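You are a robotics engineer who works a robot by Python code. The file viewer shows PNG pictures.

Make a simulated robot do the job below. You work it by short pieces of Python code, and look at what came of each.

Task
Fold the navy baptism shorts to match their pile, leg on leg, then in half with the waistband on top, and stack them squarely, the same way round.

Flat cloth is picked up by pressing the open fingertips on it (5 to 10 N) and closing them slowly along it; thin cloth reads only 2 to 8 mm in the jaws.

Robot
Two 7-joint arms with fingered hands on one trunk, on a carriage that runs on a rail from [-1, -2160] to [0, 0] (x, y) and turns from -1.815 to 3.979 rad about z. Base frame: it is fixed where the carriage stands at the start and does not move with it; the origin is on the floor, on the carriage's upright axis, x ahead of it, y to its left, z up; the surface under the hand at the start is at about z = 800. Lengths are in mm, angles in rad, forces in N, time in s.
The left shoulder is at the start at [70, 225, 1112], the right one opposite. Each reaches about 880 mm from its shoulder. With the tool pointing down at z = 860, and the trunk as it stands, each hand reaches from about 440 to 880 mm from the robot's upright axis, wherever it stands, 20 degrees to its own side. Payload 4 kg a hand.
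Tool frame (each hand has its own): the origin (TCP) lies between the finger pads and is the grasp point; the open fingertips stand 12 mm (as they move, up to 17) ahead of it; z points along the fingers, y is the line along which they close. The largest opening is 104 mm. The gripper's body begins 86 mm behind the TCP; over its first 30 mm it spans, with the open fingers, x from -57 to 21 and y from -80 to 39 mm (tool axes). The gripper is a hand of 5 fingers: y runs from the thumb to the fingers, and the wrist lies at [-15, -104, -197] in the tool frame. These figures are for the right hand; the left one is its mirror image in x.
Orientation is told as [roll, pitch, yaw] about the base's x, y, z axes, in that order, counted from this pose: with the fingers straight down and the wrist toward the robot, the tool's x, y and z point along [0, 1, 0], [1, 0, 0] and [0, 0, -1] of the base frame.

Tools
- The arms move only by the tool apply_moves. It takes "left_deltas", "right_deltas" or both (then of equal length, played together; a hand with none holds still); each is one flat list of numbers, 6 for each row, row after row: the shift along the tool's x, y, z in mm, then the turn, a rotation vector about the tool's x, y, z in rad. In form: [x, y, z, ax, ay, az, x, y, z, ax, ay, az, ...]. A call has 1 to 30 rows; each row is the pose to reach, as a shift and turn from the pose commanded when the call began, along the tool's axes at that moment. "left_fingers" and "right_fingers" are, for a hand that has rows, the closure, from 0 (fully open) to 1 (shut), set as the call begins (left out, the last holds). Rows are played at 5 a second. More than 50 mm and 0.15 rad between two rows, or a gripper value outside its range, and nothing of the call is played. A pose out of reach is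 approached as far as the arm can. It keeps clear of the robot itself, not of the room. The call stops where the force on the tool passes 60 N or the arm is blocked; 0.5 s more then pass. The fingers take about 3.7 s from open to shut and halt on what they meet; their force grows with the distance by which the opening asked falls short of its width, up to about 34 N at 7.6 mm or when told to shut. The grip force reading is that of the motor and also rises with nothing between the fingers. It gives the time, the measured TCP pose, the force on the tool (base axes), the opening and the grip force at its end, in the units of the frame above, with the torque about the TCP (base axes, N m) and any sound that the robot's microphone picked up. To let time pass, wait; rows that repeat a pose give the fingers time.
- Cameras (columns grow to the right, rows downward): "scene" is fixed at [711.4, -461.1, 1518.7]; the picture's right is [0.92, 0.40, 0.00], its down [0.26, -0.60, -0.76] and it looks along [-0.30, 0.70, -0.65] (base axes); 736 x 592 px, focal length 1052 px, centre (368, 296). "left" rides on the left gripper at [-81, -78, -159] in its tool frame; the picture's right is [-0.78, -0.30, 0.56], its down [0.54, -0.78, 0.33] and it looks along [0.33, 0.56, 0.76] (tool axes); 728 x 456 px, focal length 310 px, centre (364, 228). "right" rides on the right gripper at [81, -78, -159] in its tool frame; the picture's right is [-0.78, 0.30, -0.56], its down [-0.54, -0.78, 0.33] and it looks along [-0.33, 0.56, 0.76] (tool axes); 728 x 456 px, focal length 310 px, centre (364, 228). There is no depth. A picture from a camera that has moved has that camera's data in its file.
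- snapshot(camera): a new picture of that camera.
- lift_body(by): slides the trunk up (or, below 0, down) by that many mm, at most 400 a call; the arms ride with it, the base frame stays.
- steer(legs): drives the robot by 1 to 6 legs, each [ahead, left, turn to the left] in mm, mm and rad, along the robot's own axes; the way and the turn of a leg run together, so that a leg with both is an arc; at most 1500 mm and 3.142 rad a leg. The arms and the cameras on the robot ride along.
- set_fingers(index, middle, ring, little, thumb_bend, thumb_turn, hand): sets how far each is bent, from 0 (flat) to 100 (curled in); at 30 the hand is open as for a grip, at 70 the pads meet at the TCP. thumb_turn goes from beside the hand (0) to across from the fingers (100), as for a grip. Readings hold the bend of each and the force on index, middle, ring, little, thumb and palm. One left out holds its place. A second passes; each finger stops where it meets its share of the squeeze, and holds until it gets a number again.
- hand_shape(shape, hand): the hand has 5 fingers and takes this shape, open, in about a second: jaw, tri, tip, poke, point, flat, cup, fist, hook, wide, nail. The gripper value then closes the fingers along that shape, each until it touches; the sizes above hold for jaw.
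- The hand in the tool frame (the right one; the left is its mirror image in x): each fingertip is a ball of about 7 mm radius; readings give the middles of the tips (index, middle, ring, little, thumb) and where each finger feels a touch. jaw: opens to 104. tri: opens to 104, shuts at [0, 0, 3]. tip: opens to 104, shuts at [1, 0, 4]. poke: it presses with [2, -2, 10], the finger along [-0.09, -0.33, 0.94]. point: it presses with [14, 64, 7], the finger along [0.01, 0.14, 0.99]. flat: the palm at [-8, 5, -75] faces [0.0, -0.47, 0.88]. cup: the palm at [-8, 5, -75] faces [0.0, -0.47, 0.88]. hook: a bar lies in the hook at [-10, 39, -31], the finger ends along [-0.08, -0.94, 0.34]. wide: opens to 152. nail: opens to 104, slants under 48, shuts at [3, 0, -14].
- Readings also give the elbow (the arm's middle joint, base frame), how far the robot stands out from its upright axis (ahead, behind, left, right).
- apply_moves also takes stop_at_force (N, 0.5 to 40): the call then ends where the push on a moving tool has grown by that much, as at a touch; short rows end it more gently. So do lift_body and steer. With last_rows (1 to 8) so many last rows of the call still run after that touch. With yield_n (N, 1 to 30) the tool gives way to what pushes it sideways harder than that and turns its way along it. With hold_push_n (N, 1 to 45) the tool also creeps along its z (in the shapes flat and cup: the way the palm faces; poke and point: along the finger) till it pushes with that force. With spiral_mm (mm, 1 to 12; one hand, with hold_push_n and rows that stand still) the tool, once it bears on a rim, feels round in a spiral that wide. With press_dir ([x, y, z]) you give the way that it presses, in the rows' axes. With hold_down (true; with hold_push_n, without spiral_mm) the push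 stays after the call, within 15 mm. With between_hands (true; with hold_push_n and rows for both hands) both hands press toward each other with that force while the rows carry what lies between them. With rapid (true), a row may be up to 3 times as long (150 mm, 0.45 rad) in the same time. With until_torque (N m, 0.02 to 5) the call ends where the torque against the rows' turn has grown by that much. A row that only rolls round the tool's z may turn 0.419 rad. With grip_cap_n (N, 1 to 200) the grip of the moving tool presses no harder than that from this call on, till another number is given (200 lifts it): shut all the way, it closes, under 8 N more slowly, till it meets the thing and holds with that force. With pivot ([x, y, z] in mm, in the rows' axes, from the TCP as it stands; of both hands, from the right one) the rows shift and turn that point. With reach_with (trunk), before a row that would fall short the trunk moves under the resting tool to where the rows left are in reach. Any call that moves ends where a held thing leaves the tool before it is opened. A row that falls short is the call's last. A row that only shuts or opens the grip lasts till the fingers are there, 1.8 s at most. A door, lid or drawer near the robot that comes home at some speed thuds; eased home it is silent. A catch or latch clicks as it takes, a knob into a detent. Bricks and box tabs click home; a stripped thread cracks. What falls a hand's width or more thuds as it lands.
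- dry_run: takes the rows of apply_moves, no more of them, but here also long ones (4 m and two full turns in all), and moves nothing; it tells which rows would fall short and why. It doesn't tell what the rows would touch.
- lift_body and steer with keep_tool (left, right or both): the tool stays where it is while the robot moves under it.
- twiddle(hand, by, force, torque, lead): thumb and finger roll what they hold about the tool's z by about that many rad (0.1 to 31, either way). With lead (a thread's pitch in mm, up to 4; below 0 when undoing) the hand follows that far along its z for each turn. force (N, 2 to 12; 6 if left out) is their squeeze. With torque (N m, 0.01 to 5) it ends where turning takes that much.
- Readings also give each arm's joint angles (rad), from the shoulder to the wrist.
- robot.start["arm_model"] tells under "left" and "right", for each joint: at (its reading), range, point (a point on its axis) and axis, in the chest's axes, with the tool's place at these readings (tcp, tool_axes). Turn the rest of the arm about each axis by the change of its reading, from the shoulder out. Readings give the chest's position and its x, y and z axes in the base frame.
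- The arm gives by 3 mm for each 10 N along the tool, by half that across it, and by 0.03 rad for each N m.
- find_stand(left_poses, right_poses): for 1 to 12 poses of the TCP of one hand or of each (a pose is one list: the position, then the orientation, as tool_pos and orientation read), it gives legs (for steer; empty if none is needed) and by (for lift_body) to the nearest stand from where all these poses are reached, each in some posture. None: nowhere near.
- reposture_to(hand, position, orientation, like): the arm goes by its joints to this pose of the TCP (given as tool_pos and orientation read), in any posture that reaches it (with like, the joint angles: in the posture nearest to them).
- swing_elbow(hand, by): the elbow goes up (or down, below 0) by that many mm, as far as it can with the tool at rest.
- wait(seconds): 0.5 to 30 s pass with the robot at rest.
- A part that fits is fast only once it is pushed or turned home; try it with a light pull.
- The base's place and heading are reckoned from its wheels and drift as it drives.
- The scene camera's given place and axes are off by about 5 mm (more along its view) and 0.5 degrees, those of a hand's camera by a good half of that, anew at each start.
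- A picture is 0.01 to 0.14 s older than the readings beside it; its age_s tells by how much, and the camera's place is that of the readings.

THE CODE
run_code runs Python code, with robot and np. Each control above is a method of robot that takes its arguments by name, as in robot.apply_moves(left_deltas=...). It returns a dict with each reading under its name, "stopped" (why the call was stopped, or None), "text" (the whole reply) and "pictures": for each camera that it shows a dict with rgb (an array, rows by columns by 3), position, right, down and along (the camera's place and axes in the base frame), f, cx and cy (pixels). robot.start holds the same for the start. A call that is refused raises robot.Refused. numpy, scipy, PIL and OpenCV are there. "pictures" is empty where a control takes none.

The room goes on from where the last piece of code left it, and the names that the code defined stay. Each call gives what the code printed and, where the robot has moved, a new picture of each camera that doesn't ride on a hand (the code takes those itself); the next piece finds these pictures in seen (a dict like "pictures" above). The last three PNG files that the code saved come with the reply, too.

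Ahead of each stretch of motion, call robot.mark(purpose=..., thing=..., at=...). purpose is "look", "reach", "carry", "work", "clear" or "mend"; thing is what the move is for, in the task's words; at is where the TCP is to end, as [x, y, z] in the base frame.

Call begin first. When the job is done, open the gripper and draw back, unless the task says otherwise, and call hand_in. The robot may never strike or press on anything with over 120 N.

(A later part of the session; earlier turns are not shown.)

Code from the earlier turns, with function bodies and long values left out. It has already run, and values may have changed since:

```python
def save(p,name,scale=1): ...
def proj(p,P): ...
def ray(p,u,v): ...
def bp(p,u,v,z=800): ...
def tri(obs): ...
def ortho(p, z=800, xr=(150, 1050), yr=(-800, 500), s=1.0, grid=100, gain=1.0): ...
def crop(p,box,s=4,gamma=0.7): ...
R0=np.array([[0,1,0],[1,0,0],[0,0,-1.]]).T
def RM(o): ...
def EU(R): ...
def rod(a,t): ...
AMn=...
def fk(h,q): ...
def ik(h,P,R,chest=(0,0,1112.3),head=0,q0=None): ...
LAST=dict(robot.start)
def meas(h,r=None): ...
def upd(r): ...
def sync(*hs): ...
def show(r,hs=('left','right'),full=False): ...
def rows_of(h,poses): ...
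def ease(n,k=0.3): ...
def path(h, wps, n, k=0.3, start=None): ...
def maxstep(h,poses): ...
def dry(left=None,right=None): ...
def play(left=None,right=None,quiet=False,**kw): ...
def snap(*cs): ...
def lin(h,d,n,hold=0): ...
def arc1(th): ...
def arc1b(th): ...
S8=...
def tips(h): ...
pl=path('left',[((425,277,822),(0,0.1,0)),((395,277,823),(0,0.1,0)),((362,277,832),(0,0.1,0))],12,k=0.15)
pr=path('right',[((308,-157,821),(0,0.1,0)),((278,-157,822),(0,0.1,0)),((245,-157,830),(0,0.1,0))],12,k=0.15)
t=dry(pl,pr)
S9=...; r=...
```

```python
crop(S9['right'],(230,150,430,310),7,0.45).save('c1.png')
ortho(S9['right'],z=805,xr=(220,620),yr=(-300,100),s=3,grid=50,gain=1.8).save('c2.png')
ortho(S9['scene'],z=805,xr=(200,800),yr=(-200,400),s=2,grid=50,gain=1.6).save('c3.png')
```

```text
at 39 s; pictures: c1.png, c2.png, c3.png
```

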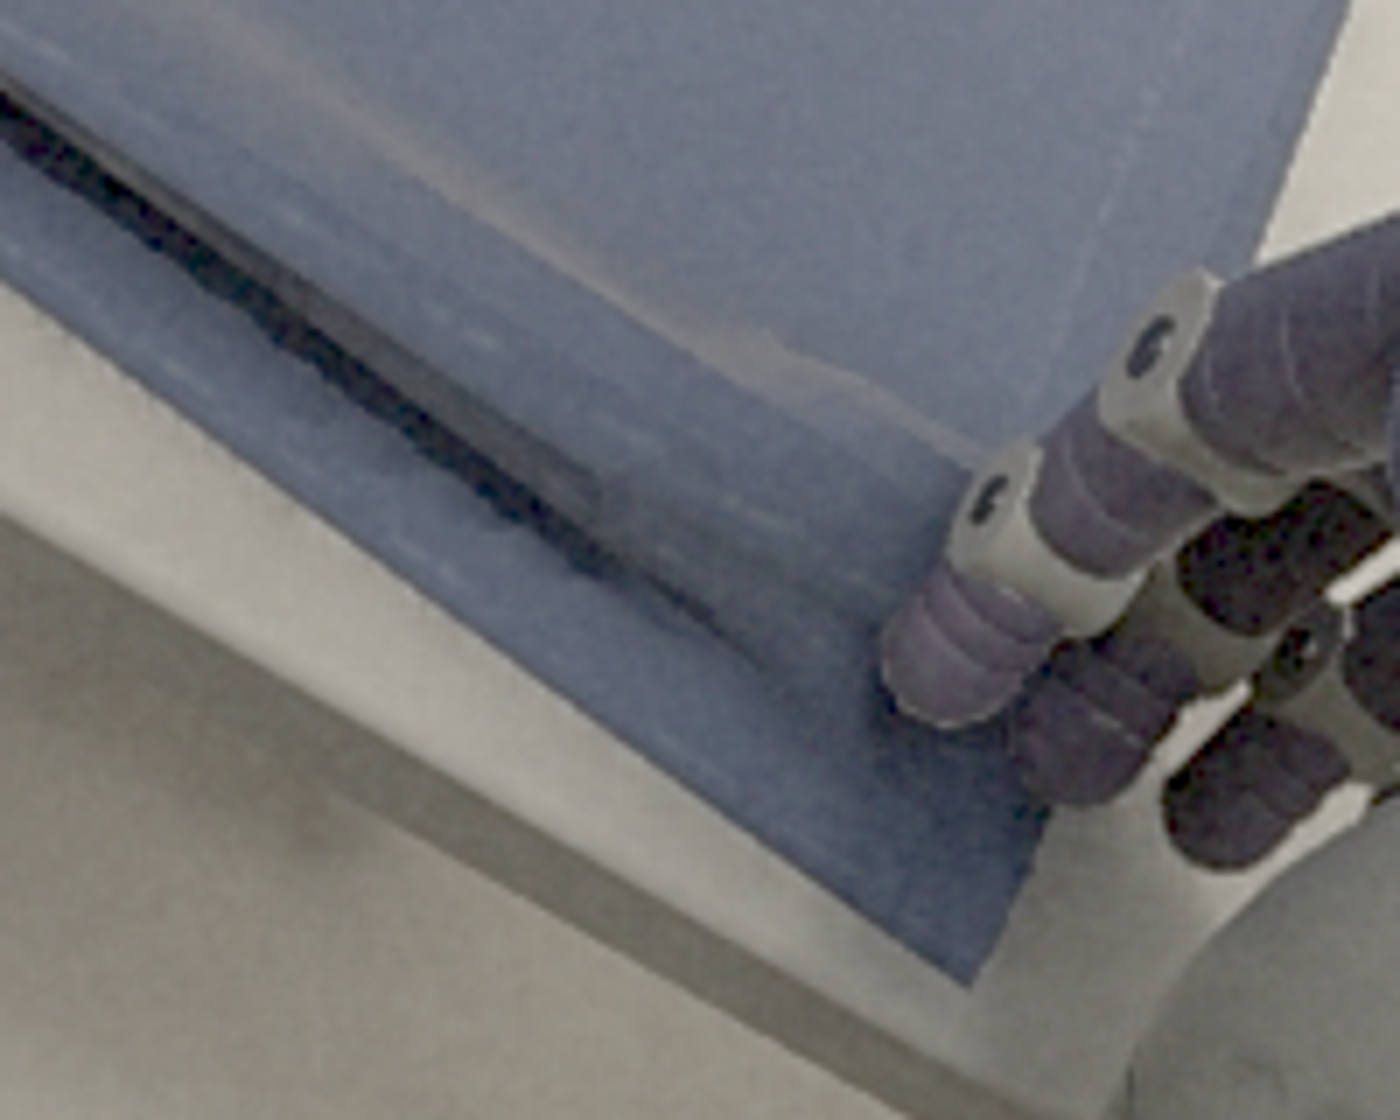

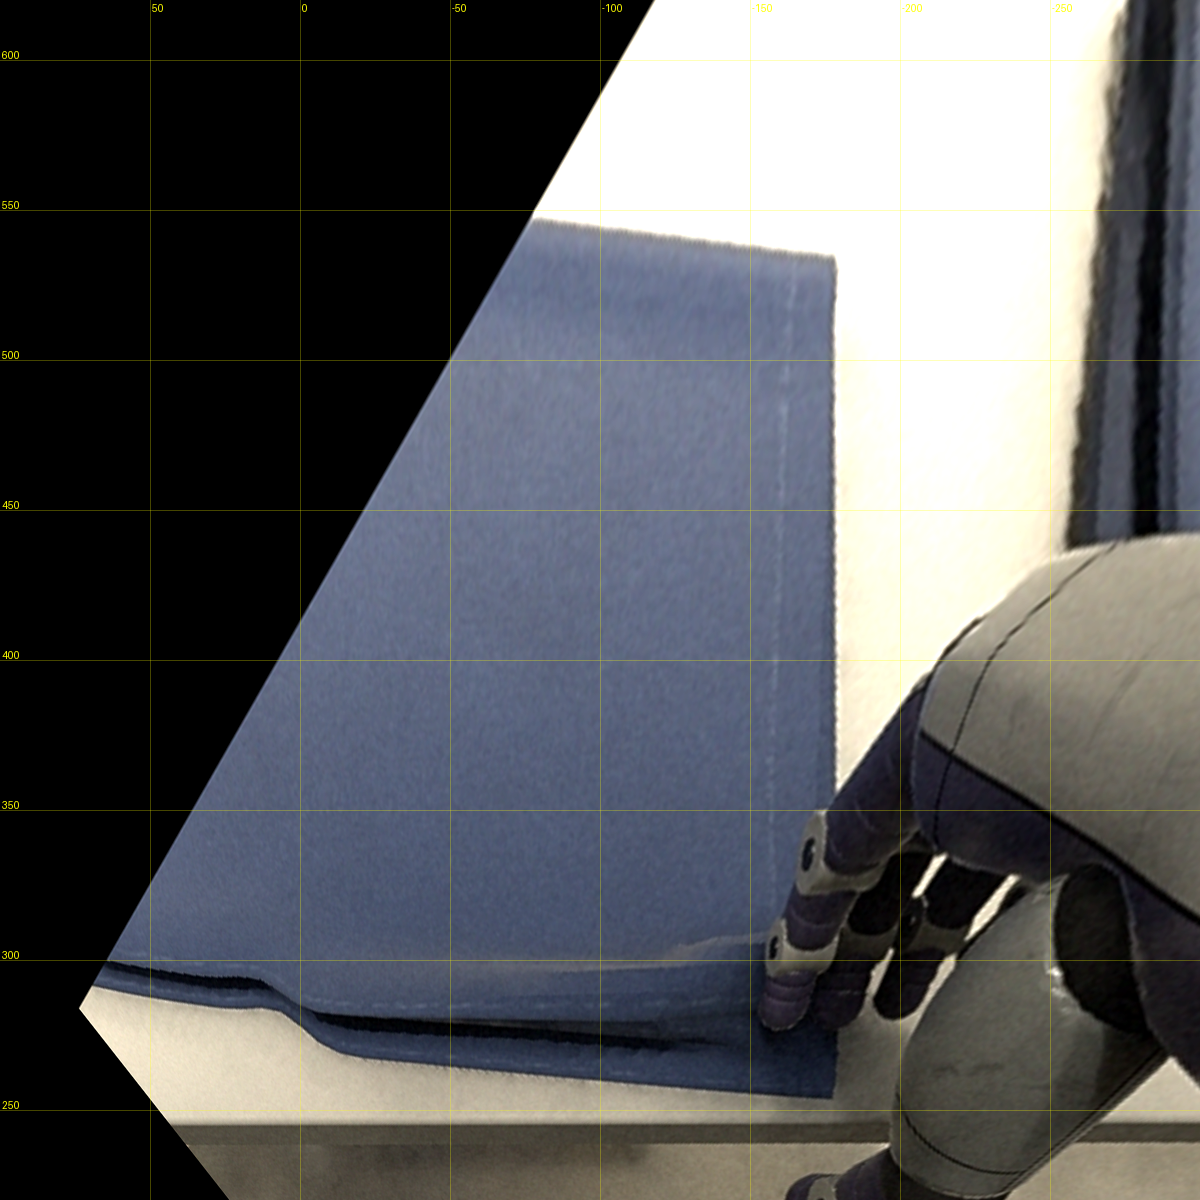

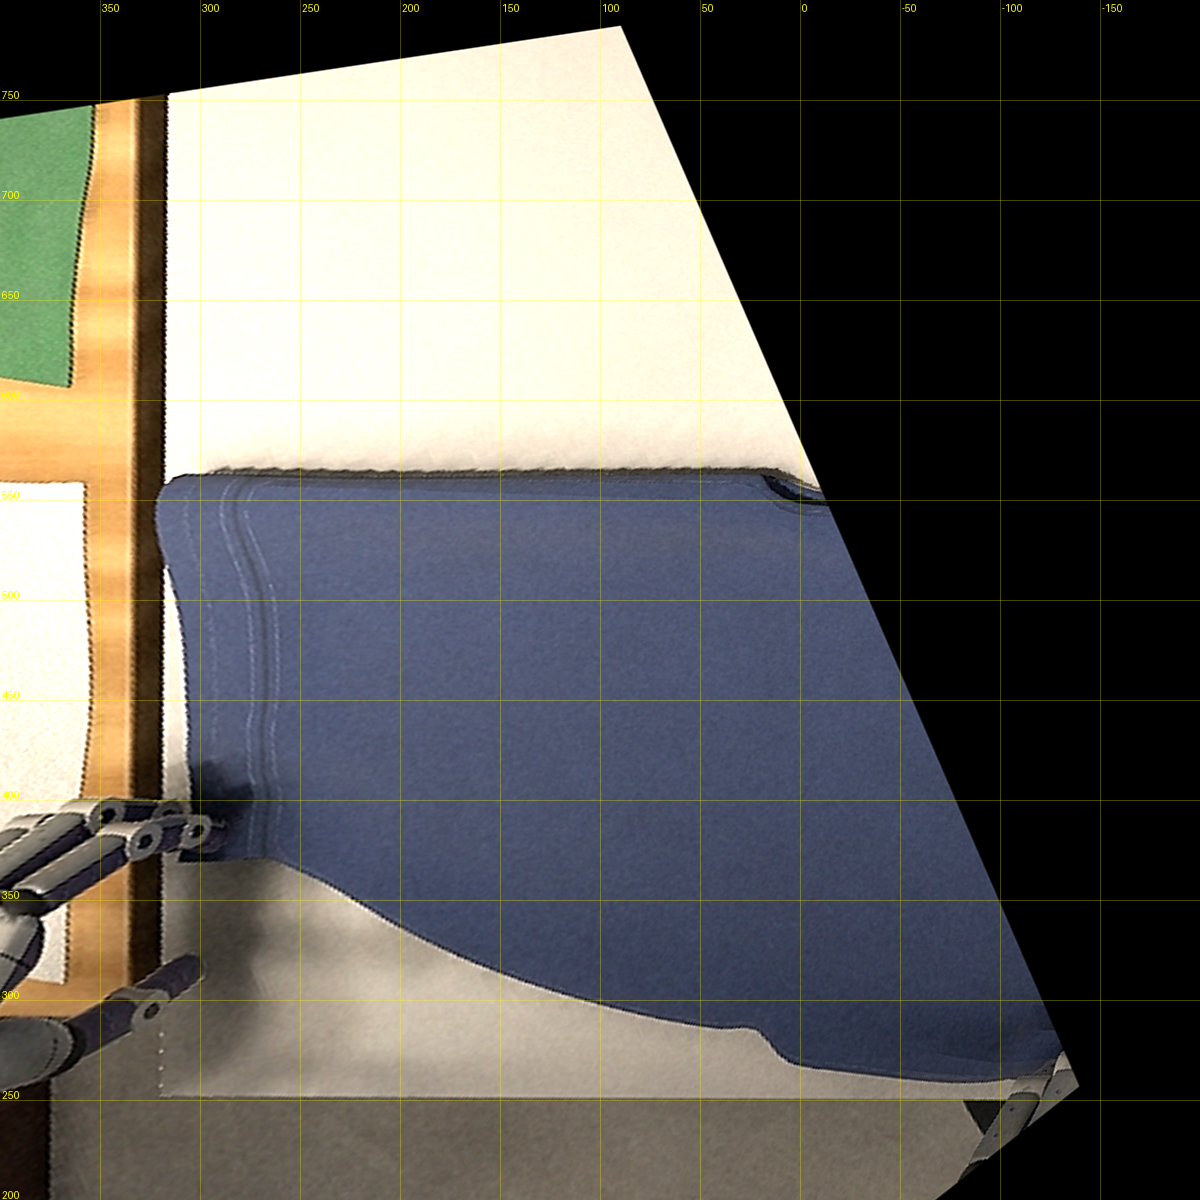

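```python
qR=np.array(LAST['right_joint angles']); qL=np.array(LAST['left_joint angles'])
def Rx(a): return rod(np.array([1.,0,0]),a)
def Ry(a): return rod(np.array([0,1.,0]),a)
def Rz(a): return rod(np.array([0,0,1.]),a)
def o2(h,lean,yaw=None):
    # lean>0: the hand's top leans to -y
    yaw=yaw if yaw is not None else (-np.pi/2 if h=='left' else np.pi/2)
    return Rx(lean)@Rz(yaw)@R0
key=[(281,812,0),(200,965,0.1),(40,1010,0.25),(-110,960,0.45),(-180,828,0.55),(-230,825,0.0)]
for hd,z in [(0.218,1300),(0,1260),(-0.2,1220),(-0.33,1220),(-0.33,1150),(-0.45,1200)]:
    out=[]
    for h,x,q in (('left',525,qL),('right',392,qR)):
        es=[];ms=[]
        for y,zz,le in key:
            q,e,el=ik(h,(x,y,zz),o2(h,le),(0,0,z),hd,q); es.append(round(e)); 
            ms.append(round(float(np.min(np.minimum(q-AMn[h]['rng'][:,0],AMn[h]['rng'][:,1]-q))),2))
        out.append((h,es,ms))
    print(hd,z,out)
```

```text
0.218 1300 [('left', [0, 0, 0, 8, 74, 47], [0.68, 0.53, 0.5, 0.04, 0.04, 0.04]), ('right', [0, 0, 0, 0, 0, 0], [0.41, 0.67, 0.29, 0.43, 0.43, 0.63])]
0 1260 [('left', [0, 0, 0, 0, 17, 0], [0.8, 0.63, 0.51, 0.33, 0.04, 0.13]), ('right', [0, 0, 0, 0, 0, 0], [0.15, 0.42, 0.42, 0.48, 0.73, 0.65])]
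-0.2 1220 [('left', [0, 0, 0, 0, 0, 0], [0.91, 0.65, 0.43, 0.4, 0.3, 0.48]), ('right', [17, 0, 0, 0, 0, 0], [0.04, 0.26, 0.57, 0.58, 0.82, 0.72])]
-0.33 1220 [('left', [0, 0, 0, 0, 0, 0], [0.79, 0.6, 0.39, 0.32, 0.5, 0.64]), ('right', [47, 0, 0, 0, 0, 0], [0.04, 0.11, 0.57, 0.69, 0.7, 0.65])]
-0.33 1150 [('left', [0, 0, 0, 0, 0, 0], [0.66, 0.6, 0.43, 0.38, 0.53, 0.73]), ('right', [46, 0, 0, 0, 0, 0], [0.04, 0.1, 0.55, 0.63, 0.71, 0.58])]
-0.45 1200 [('left', [0, 0, 0, 0, 0, 0], [0.44, 0.53, 0.5, 0.53, 0.66, 0.9]), ('right', [73, 10, 0, 0, 0, 0], [0.04, 0.04, 0.5, 0.78, 0.73, 0.8])]
at 39 s; pictures: none, as the robot has not moved
```

```python
def scan(hd,z,cy,seq):
    out=[]
    for h,q,poses in seq:
        es=[];ms=[]
        for P,R in poses:
            q,e,el=ik(h,P,R,(0,cy,z),hd,q); es.append(round(e))
            m=np.minimum(q-AMn[h]['rng'][:,0],AMn[h]['rng'][:,1]-q)
            ms.append('%.2f/j%d'%(m.min(),m.argmin()+1))
        out.append((h,es,ms))
    print(hd,z,cy); [print('    ',o) for o in out]
for hd,z,cy in [(-0.1,1200,0),(-0.1,1150,0),(-0.05,1180,0),(0.0,1200,-40),(0.218,1200,-150),(0.218,1200,-180)]:
    scan(hd,z,cy,[(h,q,[((x,y,zz),o2(h,le)) for y,zz,le in key]) for h,x,q in (('left',525,qL),('right',392,qR))])
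print('pick')
for hd,z in [(-0.1,1200),(-0.1,1360),(-0.4,1250),(-0.4,1360),(-0.7,1300)]:
    scan(hd,z,0,[('left',qL,[((530,20,815),RM((0,0,-1.57))),((530,-60,1080),RM((0,0,-1.57)))]),('right',qR,[((320,20,815),RM((0,0,y))) for y in (-0.5,-0.9,-1.2,-1.57)]+[((320,-60,1080),RM((0,0,-1.57)))])])
```

```text
-0.1 1200 0
     ('left', [0, 0, 0, 0, 0, 0], ['0.84/j6', '0.61/j6', '0.47/j6', '0.45/j6', '0.15/j2', '0.36/j2'])
     ('right', [0, 0, 0, 0, 0, 0], ['0.06/j2', '0.29/j2', '0.47/j4', '0.47/j4', '0.61/j6', '0.51/j6'])
-0.1 1150 0
     ('left', [0, 0, 0, 0, 0, 0], ['0.80/j6', '0.55/j6', '0.45/j6', '0.43/j6', '0.19/j2', '0.39/j2'])
     ('right', [0, 0, 0, 0, 0, 0], ['0.05/j2', '0.21/j2', '0.43/j6', '0.41/j6', '0.40/j6', '0.27/j6'])
-0.05 1180 0
     ('left', [0, 0, 0, 0, 0, 0], ['0.77/j6', '0.55/j6', '0.44/j6', '0.41/j2', '0.08/j2', '0.29/j2'])
     ('right', [0, 0, 0, 0, 0, 0], ['0.13/j2', '0.37/j2', '0.43/j4', '0.42/j4', '0.72/j6', '0.54/j4'])
0.0 1200 -40
     ('left', [0, 0, 0, 0, 0, 0], ['0.74/j6', '0.57/j6', '0.49/j6', '0.46/j2', '0.14/j2', '0.34/j2'])
     ('right', [0, 0, 0, 0, 0, 0], ['0.05/j2', '0.29/j2', '0.44/j4', '0.38/j4', '0.70/j4', '0.50/j4'])
0.218 1200 -150
     ('left', [0, 0, 0, 0, 0, 0], ['0.37/j6', '0.24/j6', '0.22/j6', '0.27/j6', '0.14/j2', '0.27/j2'])
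     ('right', [17, 0, 0, 0, 0, 0], ['0.04/j2', '0.33/j2', '0.47/j4', '0.25/j4', '0.51/j4', '0.33/j4'])
0.218 1200 -180
     ('left', [0, 0, 0, 0, 0, 0], ['0.31/j6', '0.15/j6', '0.12/j6', '0.19/j6', '0.21/j2', '0.31/j2'])
     ('right', [39, 0, 0, 0, 0, 0], ['0.04/j2', '0.24/j2', '0.55/j4', '0.27/j4', '0.51/j4', '0.34/j4'])
pick
-0.1 1200 0
     ('left', [0, 0], ['0.86/j6', '0.52/j6'])
     ('right', [0, 0, 22, 56, 144], ['0.04/j6', '0.04/j6', '0.04/j2', '0.04/j2', '0.04/j2'])
-0.1 1360 0
     ('left', [0, 0], ['0.82/j2', '0.75/j6'])
     ('right', [0, 0, 0, 0, 73], ['0.29/j6', '0.13/j6', '0.04/j6', '0.04/j6', '0.04/j2'])
-0.4 1250 0
     ('left', [0, 0], ['0.80/j4', '0.61/j4'])
     ('right', [0, 0, 10, 43, 124], ['0.12/j6', '0.04/j6', '0.04/j2', '0.04/j2', '0.04/j2'])
-0.4 1360 0
     ('left', [0, 0], ['1.10/j4', '0.64/j4'])
     ('right', [0, 0, 0, 5, 29], ['0.33/j2', '0.19/j2', '0.09/j2', '0.04/j6', '0.04/j2'])
-0.7 1300 0
     ('left', [0, 0], ['0.75/j4', '0.39/j4'])
     ('right', [0, 0, 16, 40, 105], ['0.18/j2', '0.06/j2', '0.04/j2', '0.04/j2', '0.04/j2'])
at 39 s; pictures: none, as the robot has not moved
```

```python
robot.mark(purpose='reach',thing='waistband of the navy shorts',at=[392,281,860])
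pl=path('left',[((385,277,875),(0,0.05,-0.2)),((470,280,890),(0,0,-0.9))],8)
pr=path('right',[((250,-156,870),(0,0.06,0.0)),((285,-130,915),(0,0,0.15))],8)
t=dry(pl,pr); print(t, maxstep('left',pl))
if t.startswith('every row') and maxstep('left',pl)[1]<0.15:
    r=play(pl,pr,quiet=True); show(r)
    S10=snap('left','right','scene')
    save(S10['right'],'s10_right.png',2); save(S10['left'],'s10_left.png',2)
    ortho(S10['right'],z=805,xr=(220,620),yr=(-300,100),s=3,grid=50,gain=1.8).save('c2.png')
```

```text
every row is in reach
left fingertips at the last pose, as now bent (base frame): [[485.0, 252.0, 887.0], [498.0, 263.0, 887.0], [511.0, 272.0, 891.0], [524.0, 281.0, 903.0], [450.0, 305.0, 888.0]]
right fingertips at the last pose, as now bent (base frame): [[314.0, -120.0, 912.0], [317.0, -137.0, 912.0], [320.0, -153.0, 916.0], [324.0, -167.0, 928.0], [254.0, -135.0, 912.0]] (np.float64(28.163176410885708), 0.14488432140092242)
stopped: None | clock 41.7 | chest [0.1, -0.2, 1362.5] [0.5, -2.7, 0.215]
  left [470.4, 279.5, 891.0] [0.0, 0.004, -0.894] F [-0.2, 0.0, 0.1] open 47.4 grip 0.0 ff [0.1, 0.0, 0.0, 0.0, 0.0, 0.1]
     q [1.082, 0.831, -1.705, 1.543, 1.592, -0.487, -0.565] elbow [177.0, 513.0, 1246.0]
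  right [285.9, -130.0, 915.4] [-0.002, -0.002, 0.154] F [0.1, 0.2, 0.0] open 46.6 grip 0.0 ff [0.1, 0.0, 0.0, 0.0, 0.0, 0.0]
     q [0.213, 1.04, -1.484, 2.449, -0.361, -1.442, 1.639] elbow [219.0, -472.0, 1178.0]
  >> left joints allow a turn about the tool's z of: [2.618, 0.0]
  >> right joints allow a turn about the tool's z of: [1.571, -5.411]
at 42 s; pictures: scene, s10_right.png, s10_left.png, c2.png
```

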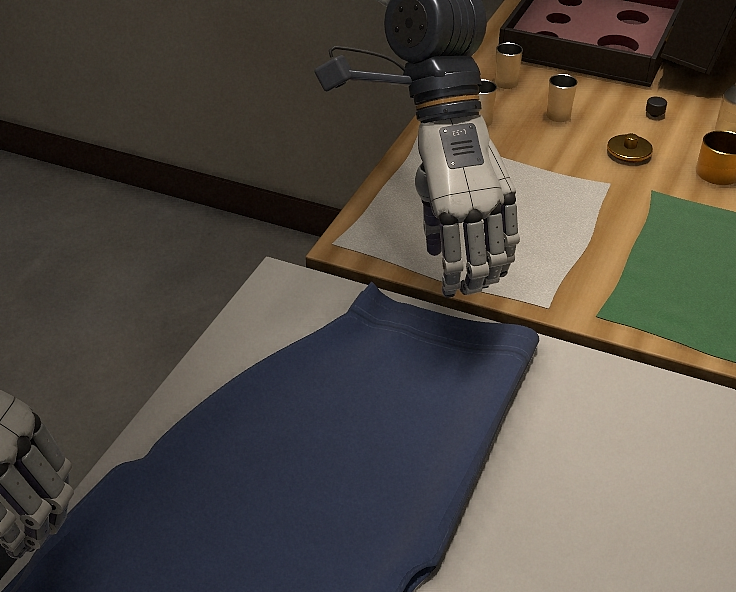

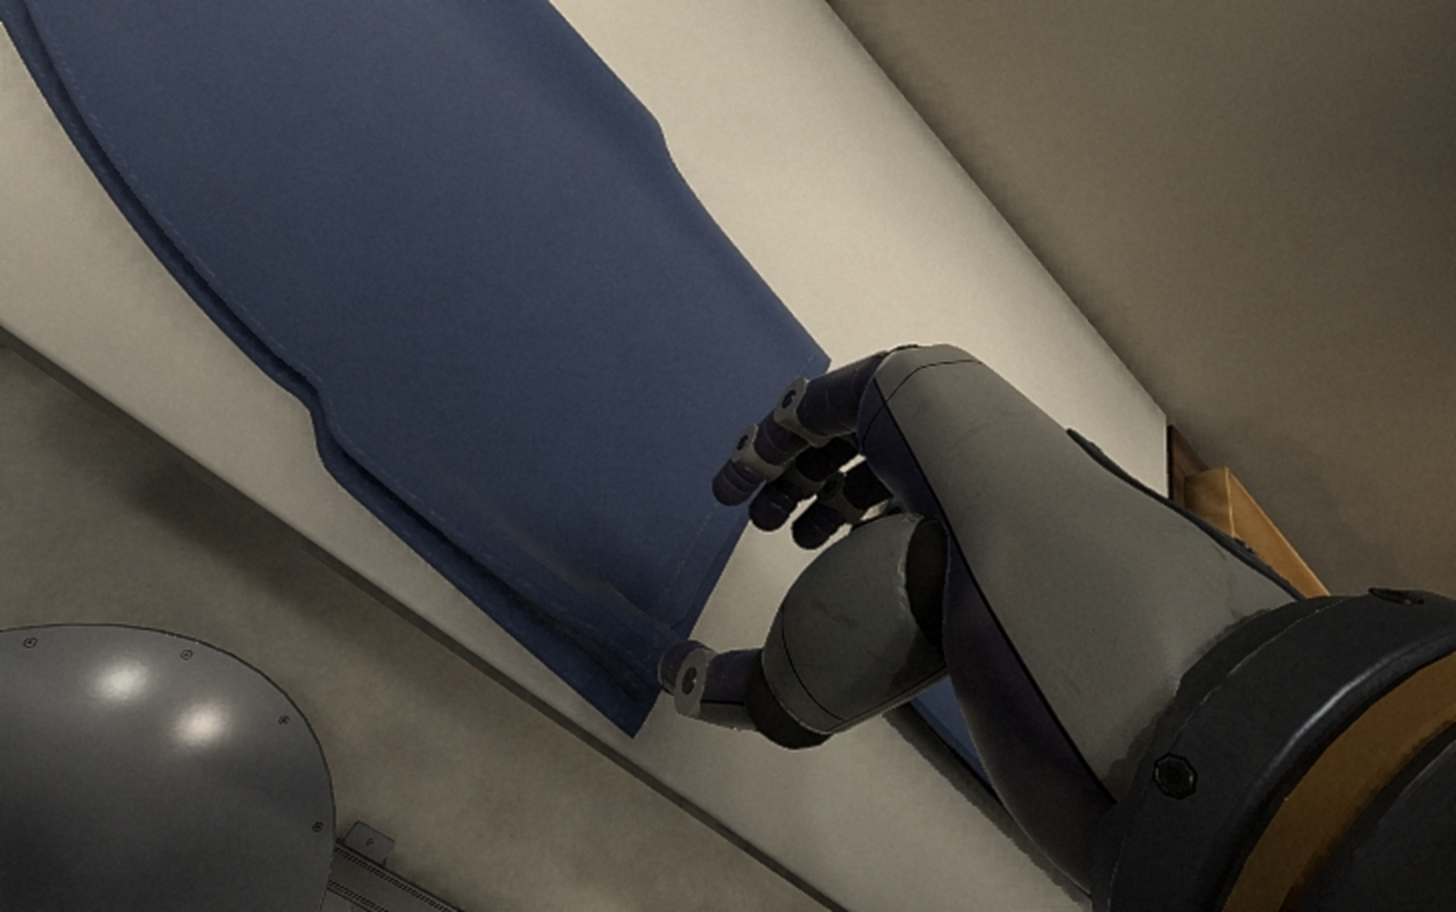

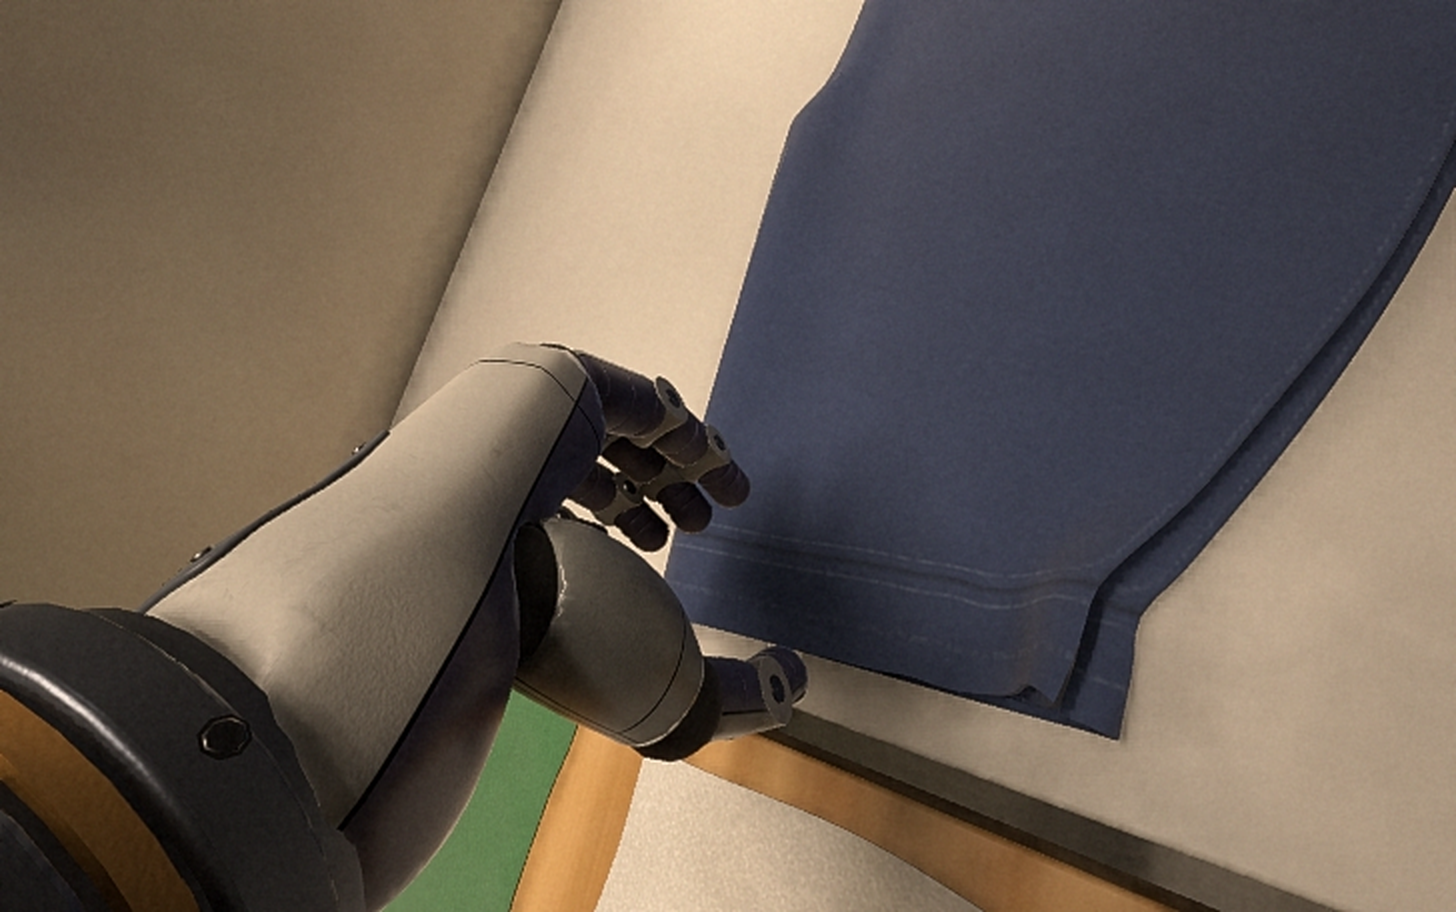

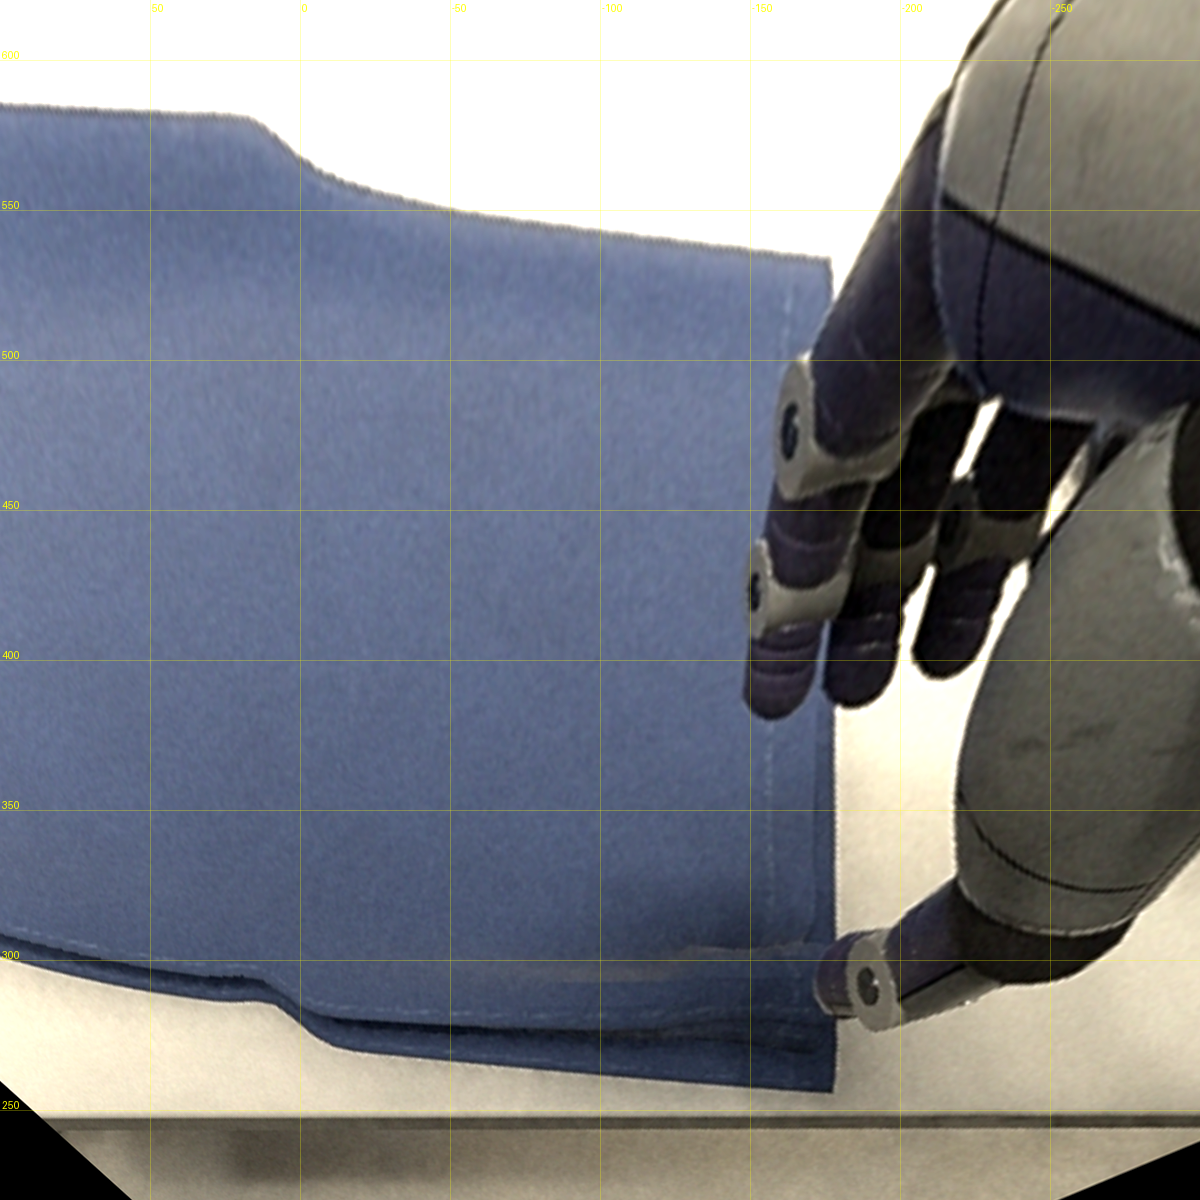

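```python
crop(S10['right'],(220,240,380,390),8,0.45).save('c1.png')
crop(S10['left'],(420,240,620,400),7,0.5).save('c2.png')
ortho(S10['left'],z=805,xr=(330,630),yr=(50,350),s=4,grid=20,gain=1.6).save('c3.png')
print('top corner',tri([(S10['scene'],372,283),(S10['left'],1057/2,708/2)]))
print('bottom corner',bp(S10['left'],1119/2,740/2,805),bp(S10['left'],1119/2,740/2,815))
```

```text
top corner (array([388.15726058, 294.59902454, 830.70546315]), [array([-0.7,  0.1]), array([-1.3,  0.3])])
bottom corner [372.9331677  298.99572099 805.        ] [372.34238852 298.60158599 815.        ]
at 42 s; pictures: c1.png, c2.png, c3.png
```

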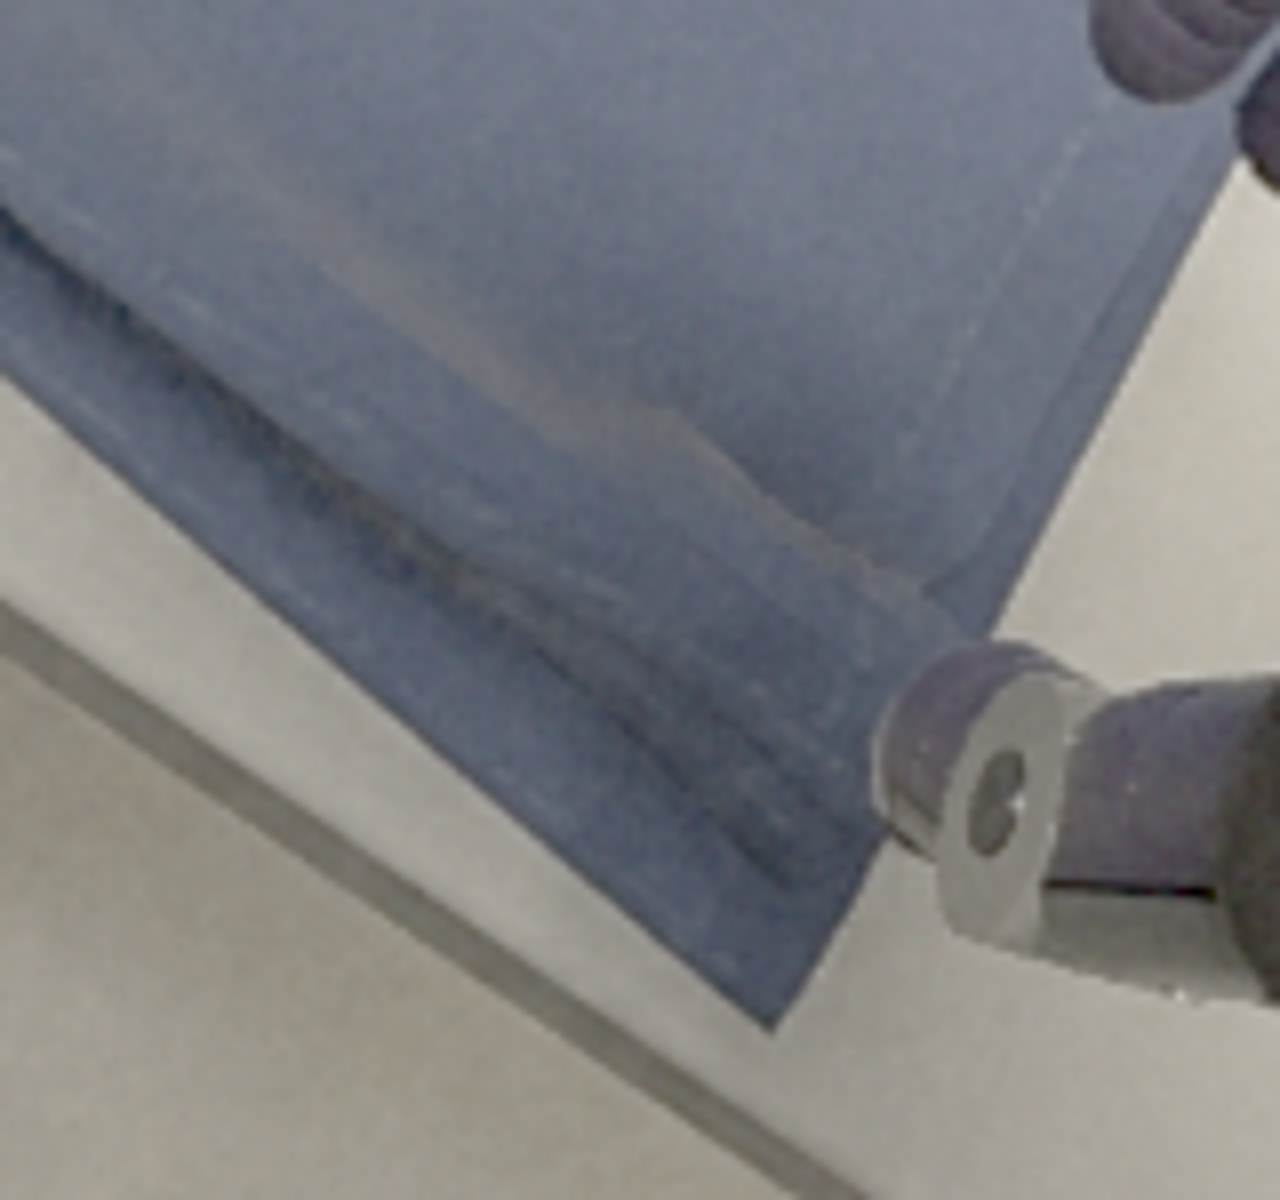

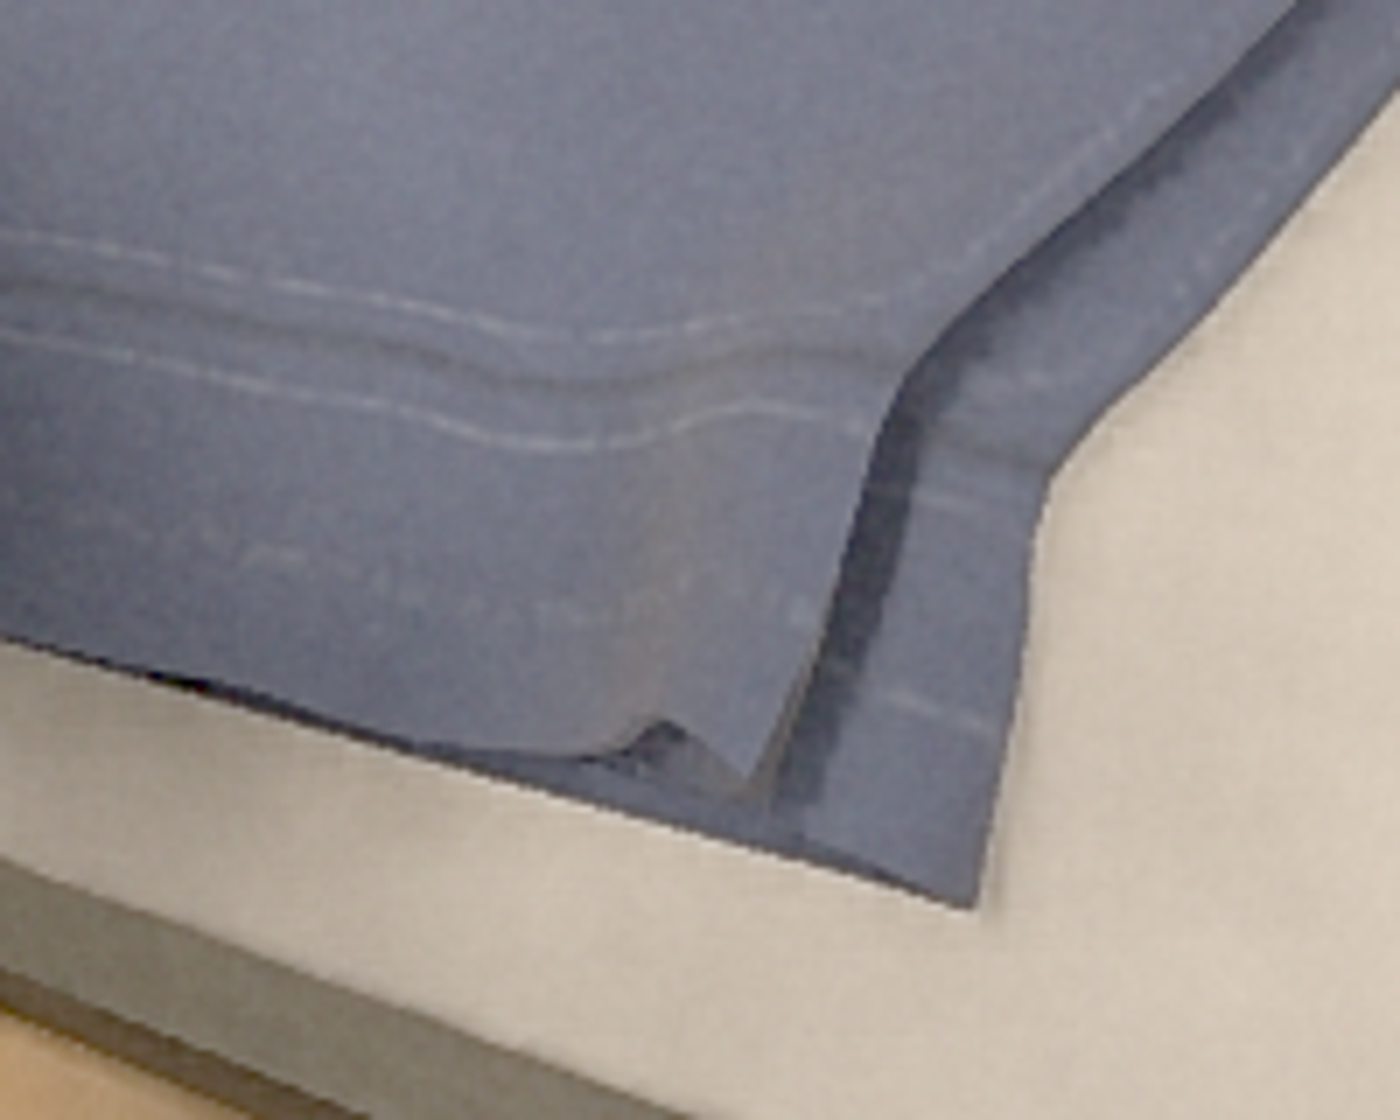

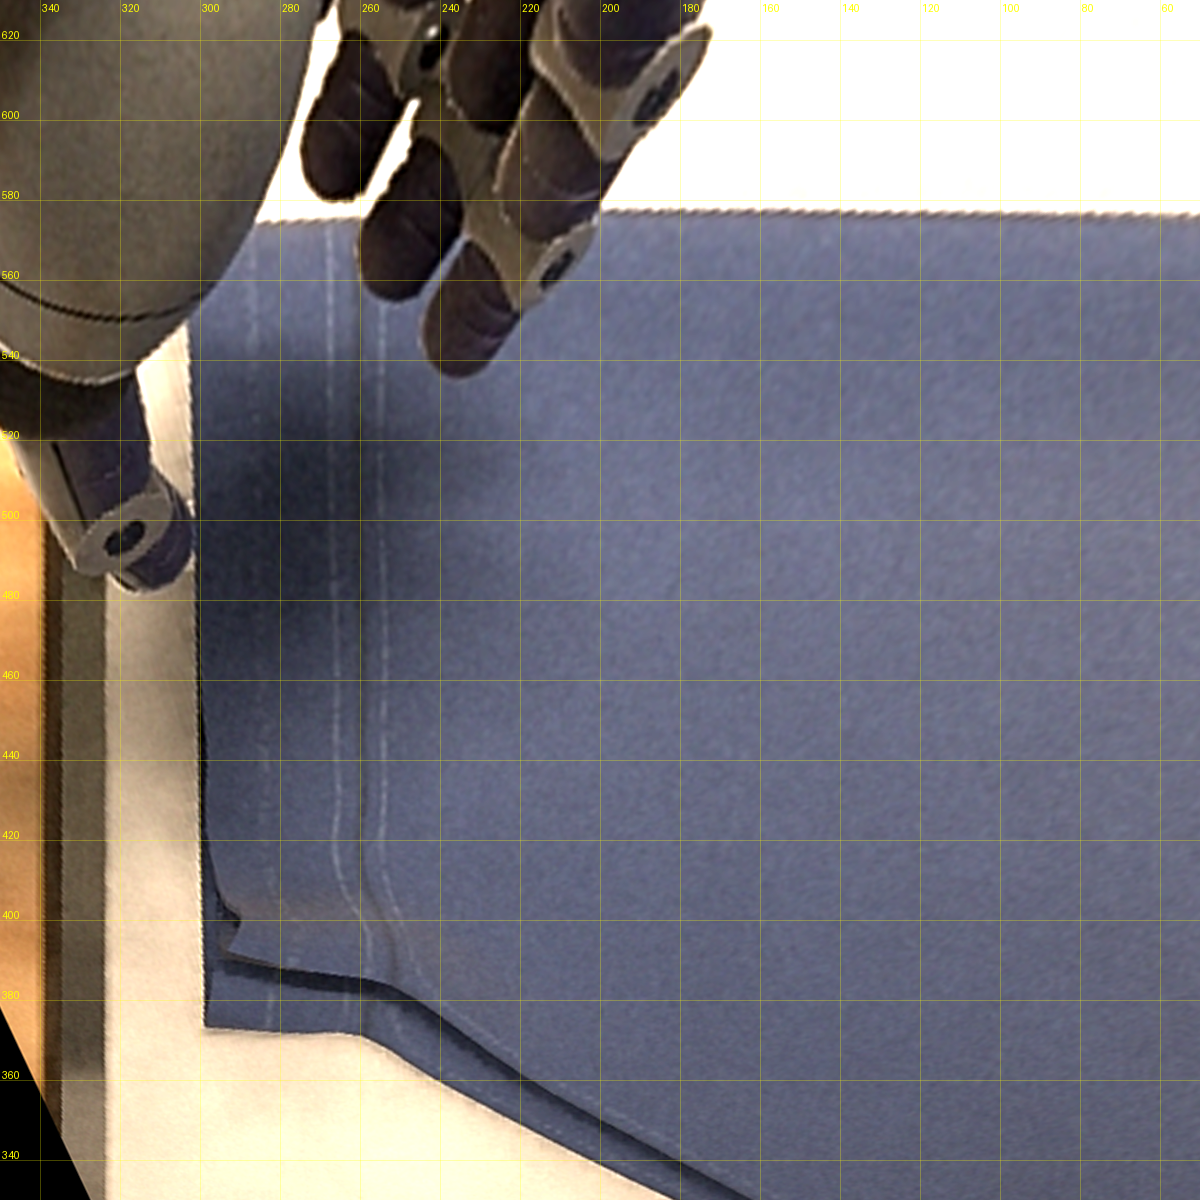

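```python
robot.mark(purpose='reach',thing='waistband of the navy shorts',at=[405,280,862])
pl=path('left',[((522,280,862),o2('left',-0.08))],8); pl=pl+[pl[-1]]*7
pr=path('right',[((350,100,915),(0,0,0.95)),((400,250,895),o2('right',-0.03,1.48)),((405,279,862),o2('right',-0.05))],15)
t=dry(pl,pr); print(t, maxstep('left',pl),maxstep('right',pr))
if t.startswith('every row') and maxstep('right',pr)[1]<0.15:
    r=play(pl,pr,quiet=True); show(r)
    S11=snap('left','right','scene')
    save(S11['right'],'s11_right.png',2); save(S11['left'],'s11_left.png',2)
    print(tips('left'),tips('right'))
```

```text
every row is in reach
left fingertips at the last pose, as now bent (base frame): [[516.0, 250.0, 861.0], [533.0, 249.0, 861.0], [549.0, 249.0, 865.0], [565.0, 248.0, 877.0], [522.0, 312.0, 858.0]]
right fingertips at the last pose, as now bent (base frame): [[400.0, 309.0, 856.0], [417.0, 309.0, 856.0], [434.0, 310.0, 860.0], [448.0, 312.0, 872.0], [406.0, 247.0, 861.0]] (np.float64(9.425357842472641), 0.10778342227872408) (np.float64(40.42557642750217), 0.125854284198734)
stopped: None | clock 45.1 | chest [-0.1, -0.2, 1362.2] [0.5, -2.7, 0.215]
  left [521.7, 280.0, 863.5] [0.0, -0.075, -1.569] F [0.0, 0.0, -0.1] open 47.4 grip 0.0 ff [0.0, 0.0, 0.0, 0.0, 0.0, 0.0]
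     q [1.002, 0.457, -1.442, 0.789, 2.086, -1.148, -1.775] elbow [251.0, 421.0, 1195.0]
  right [405.8, 278.9, 861.9] [-0.002, 0.047, 1.571] F [-0.2, 0.0, 0.0] open 46.6 grip 0.0 ff [0.1, 0.1, 0.0, 0.0, 0.0, 0.0]
     q [0.967, -0.024, -1.669, 1.147, 1.094, -0.675, -0.106] elbow [383.0, -117.0, 1168.0]
  >> left joints allow a turn about the tool's z of: [0.524, -0.873]
  >> right joints allow a turn about the tool's z of: [1.222, -0.698]
[[515.6 249.3 861.8]
 [531.8 248.7 861.8]
 [548.7 248.8 866.5]
 [564.5 248.1 878.9]
 [521.7 311.7 857.9]] [[399.7 308.7 856.2]
 [417.  308.4 856.8]
 [434.  310.4 860. ]
 [446.9 311.9 872.2]
 [405.9 247.  860.2]]
at 45 s; pictures: scene, s11_right.png, s11_left.png
```

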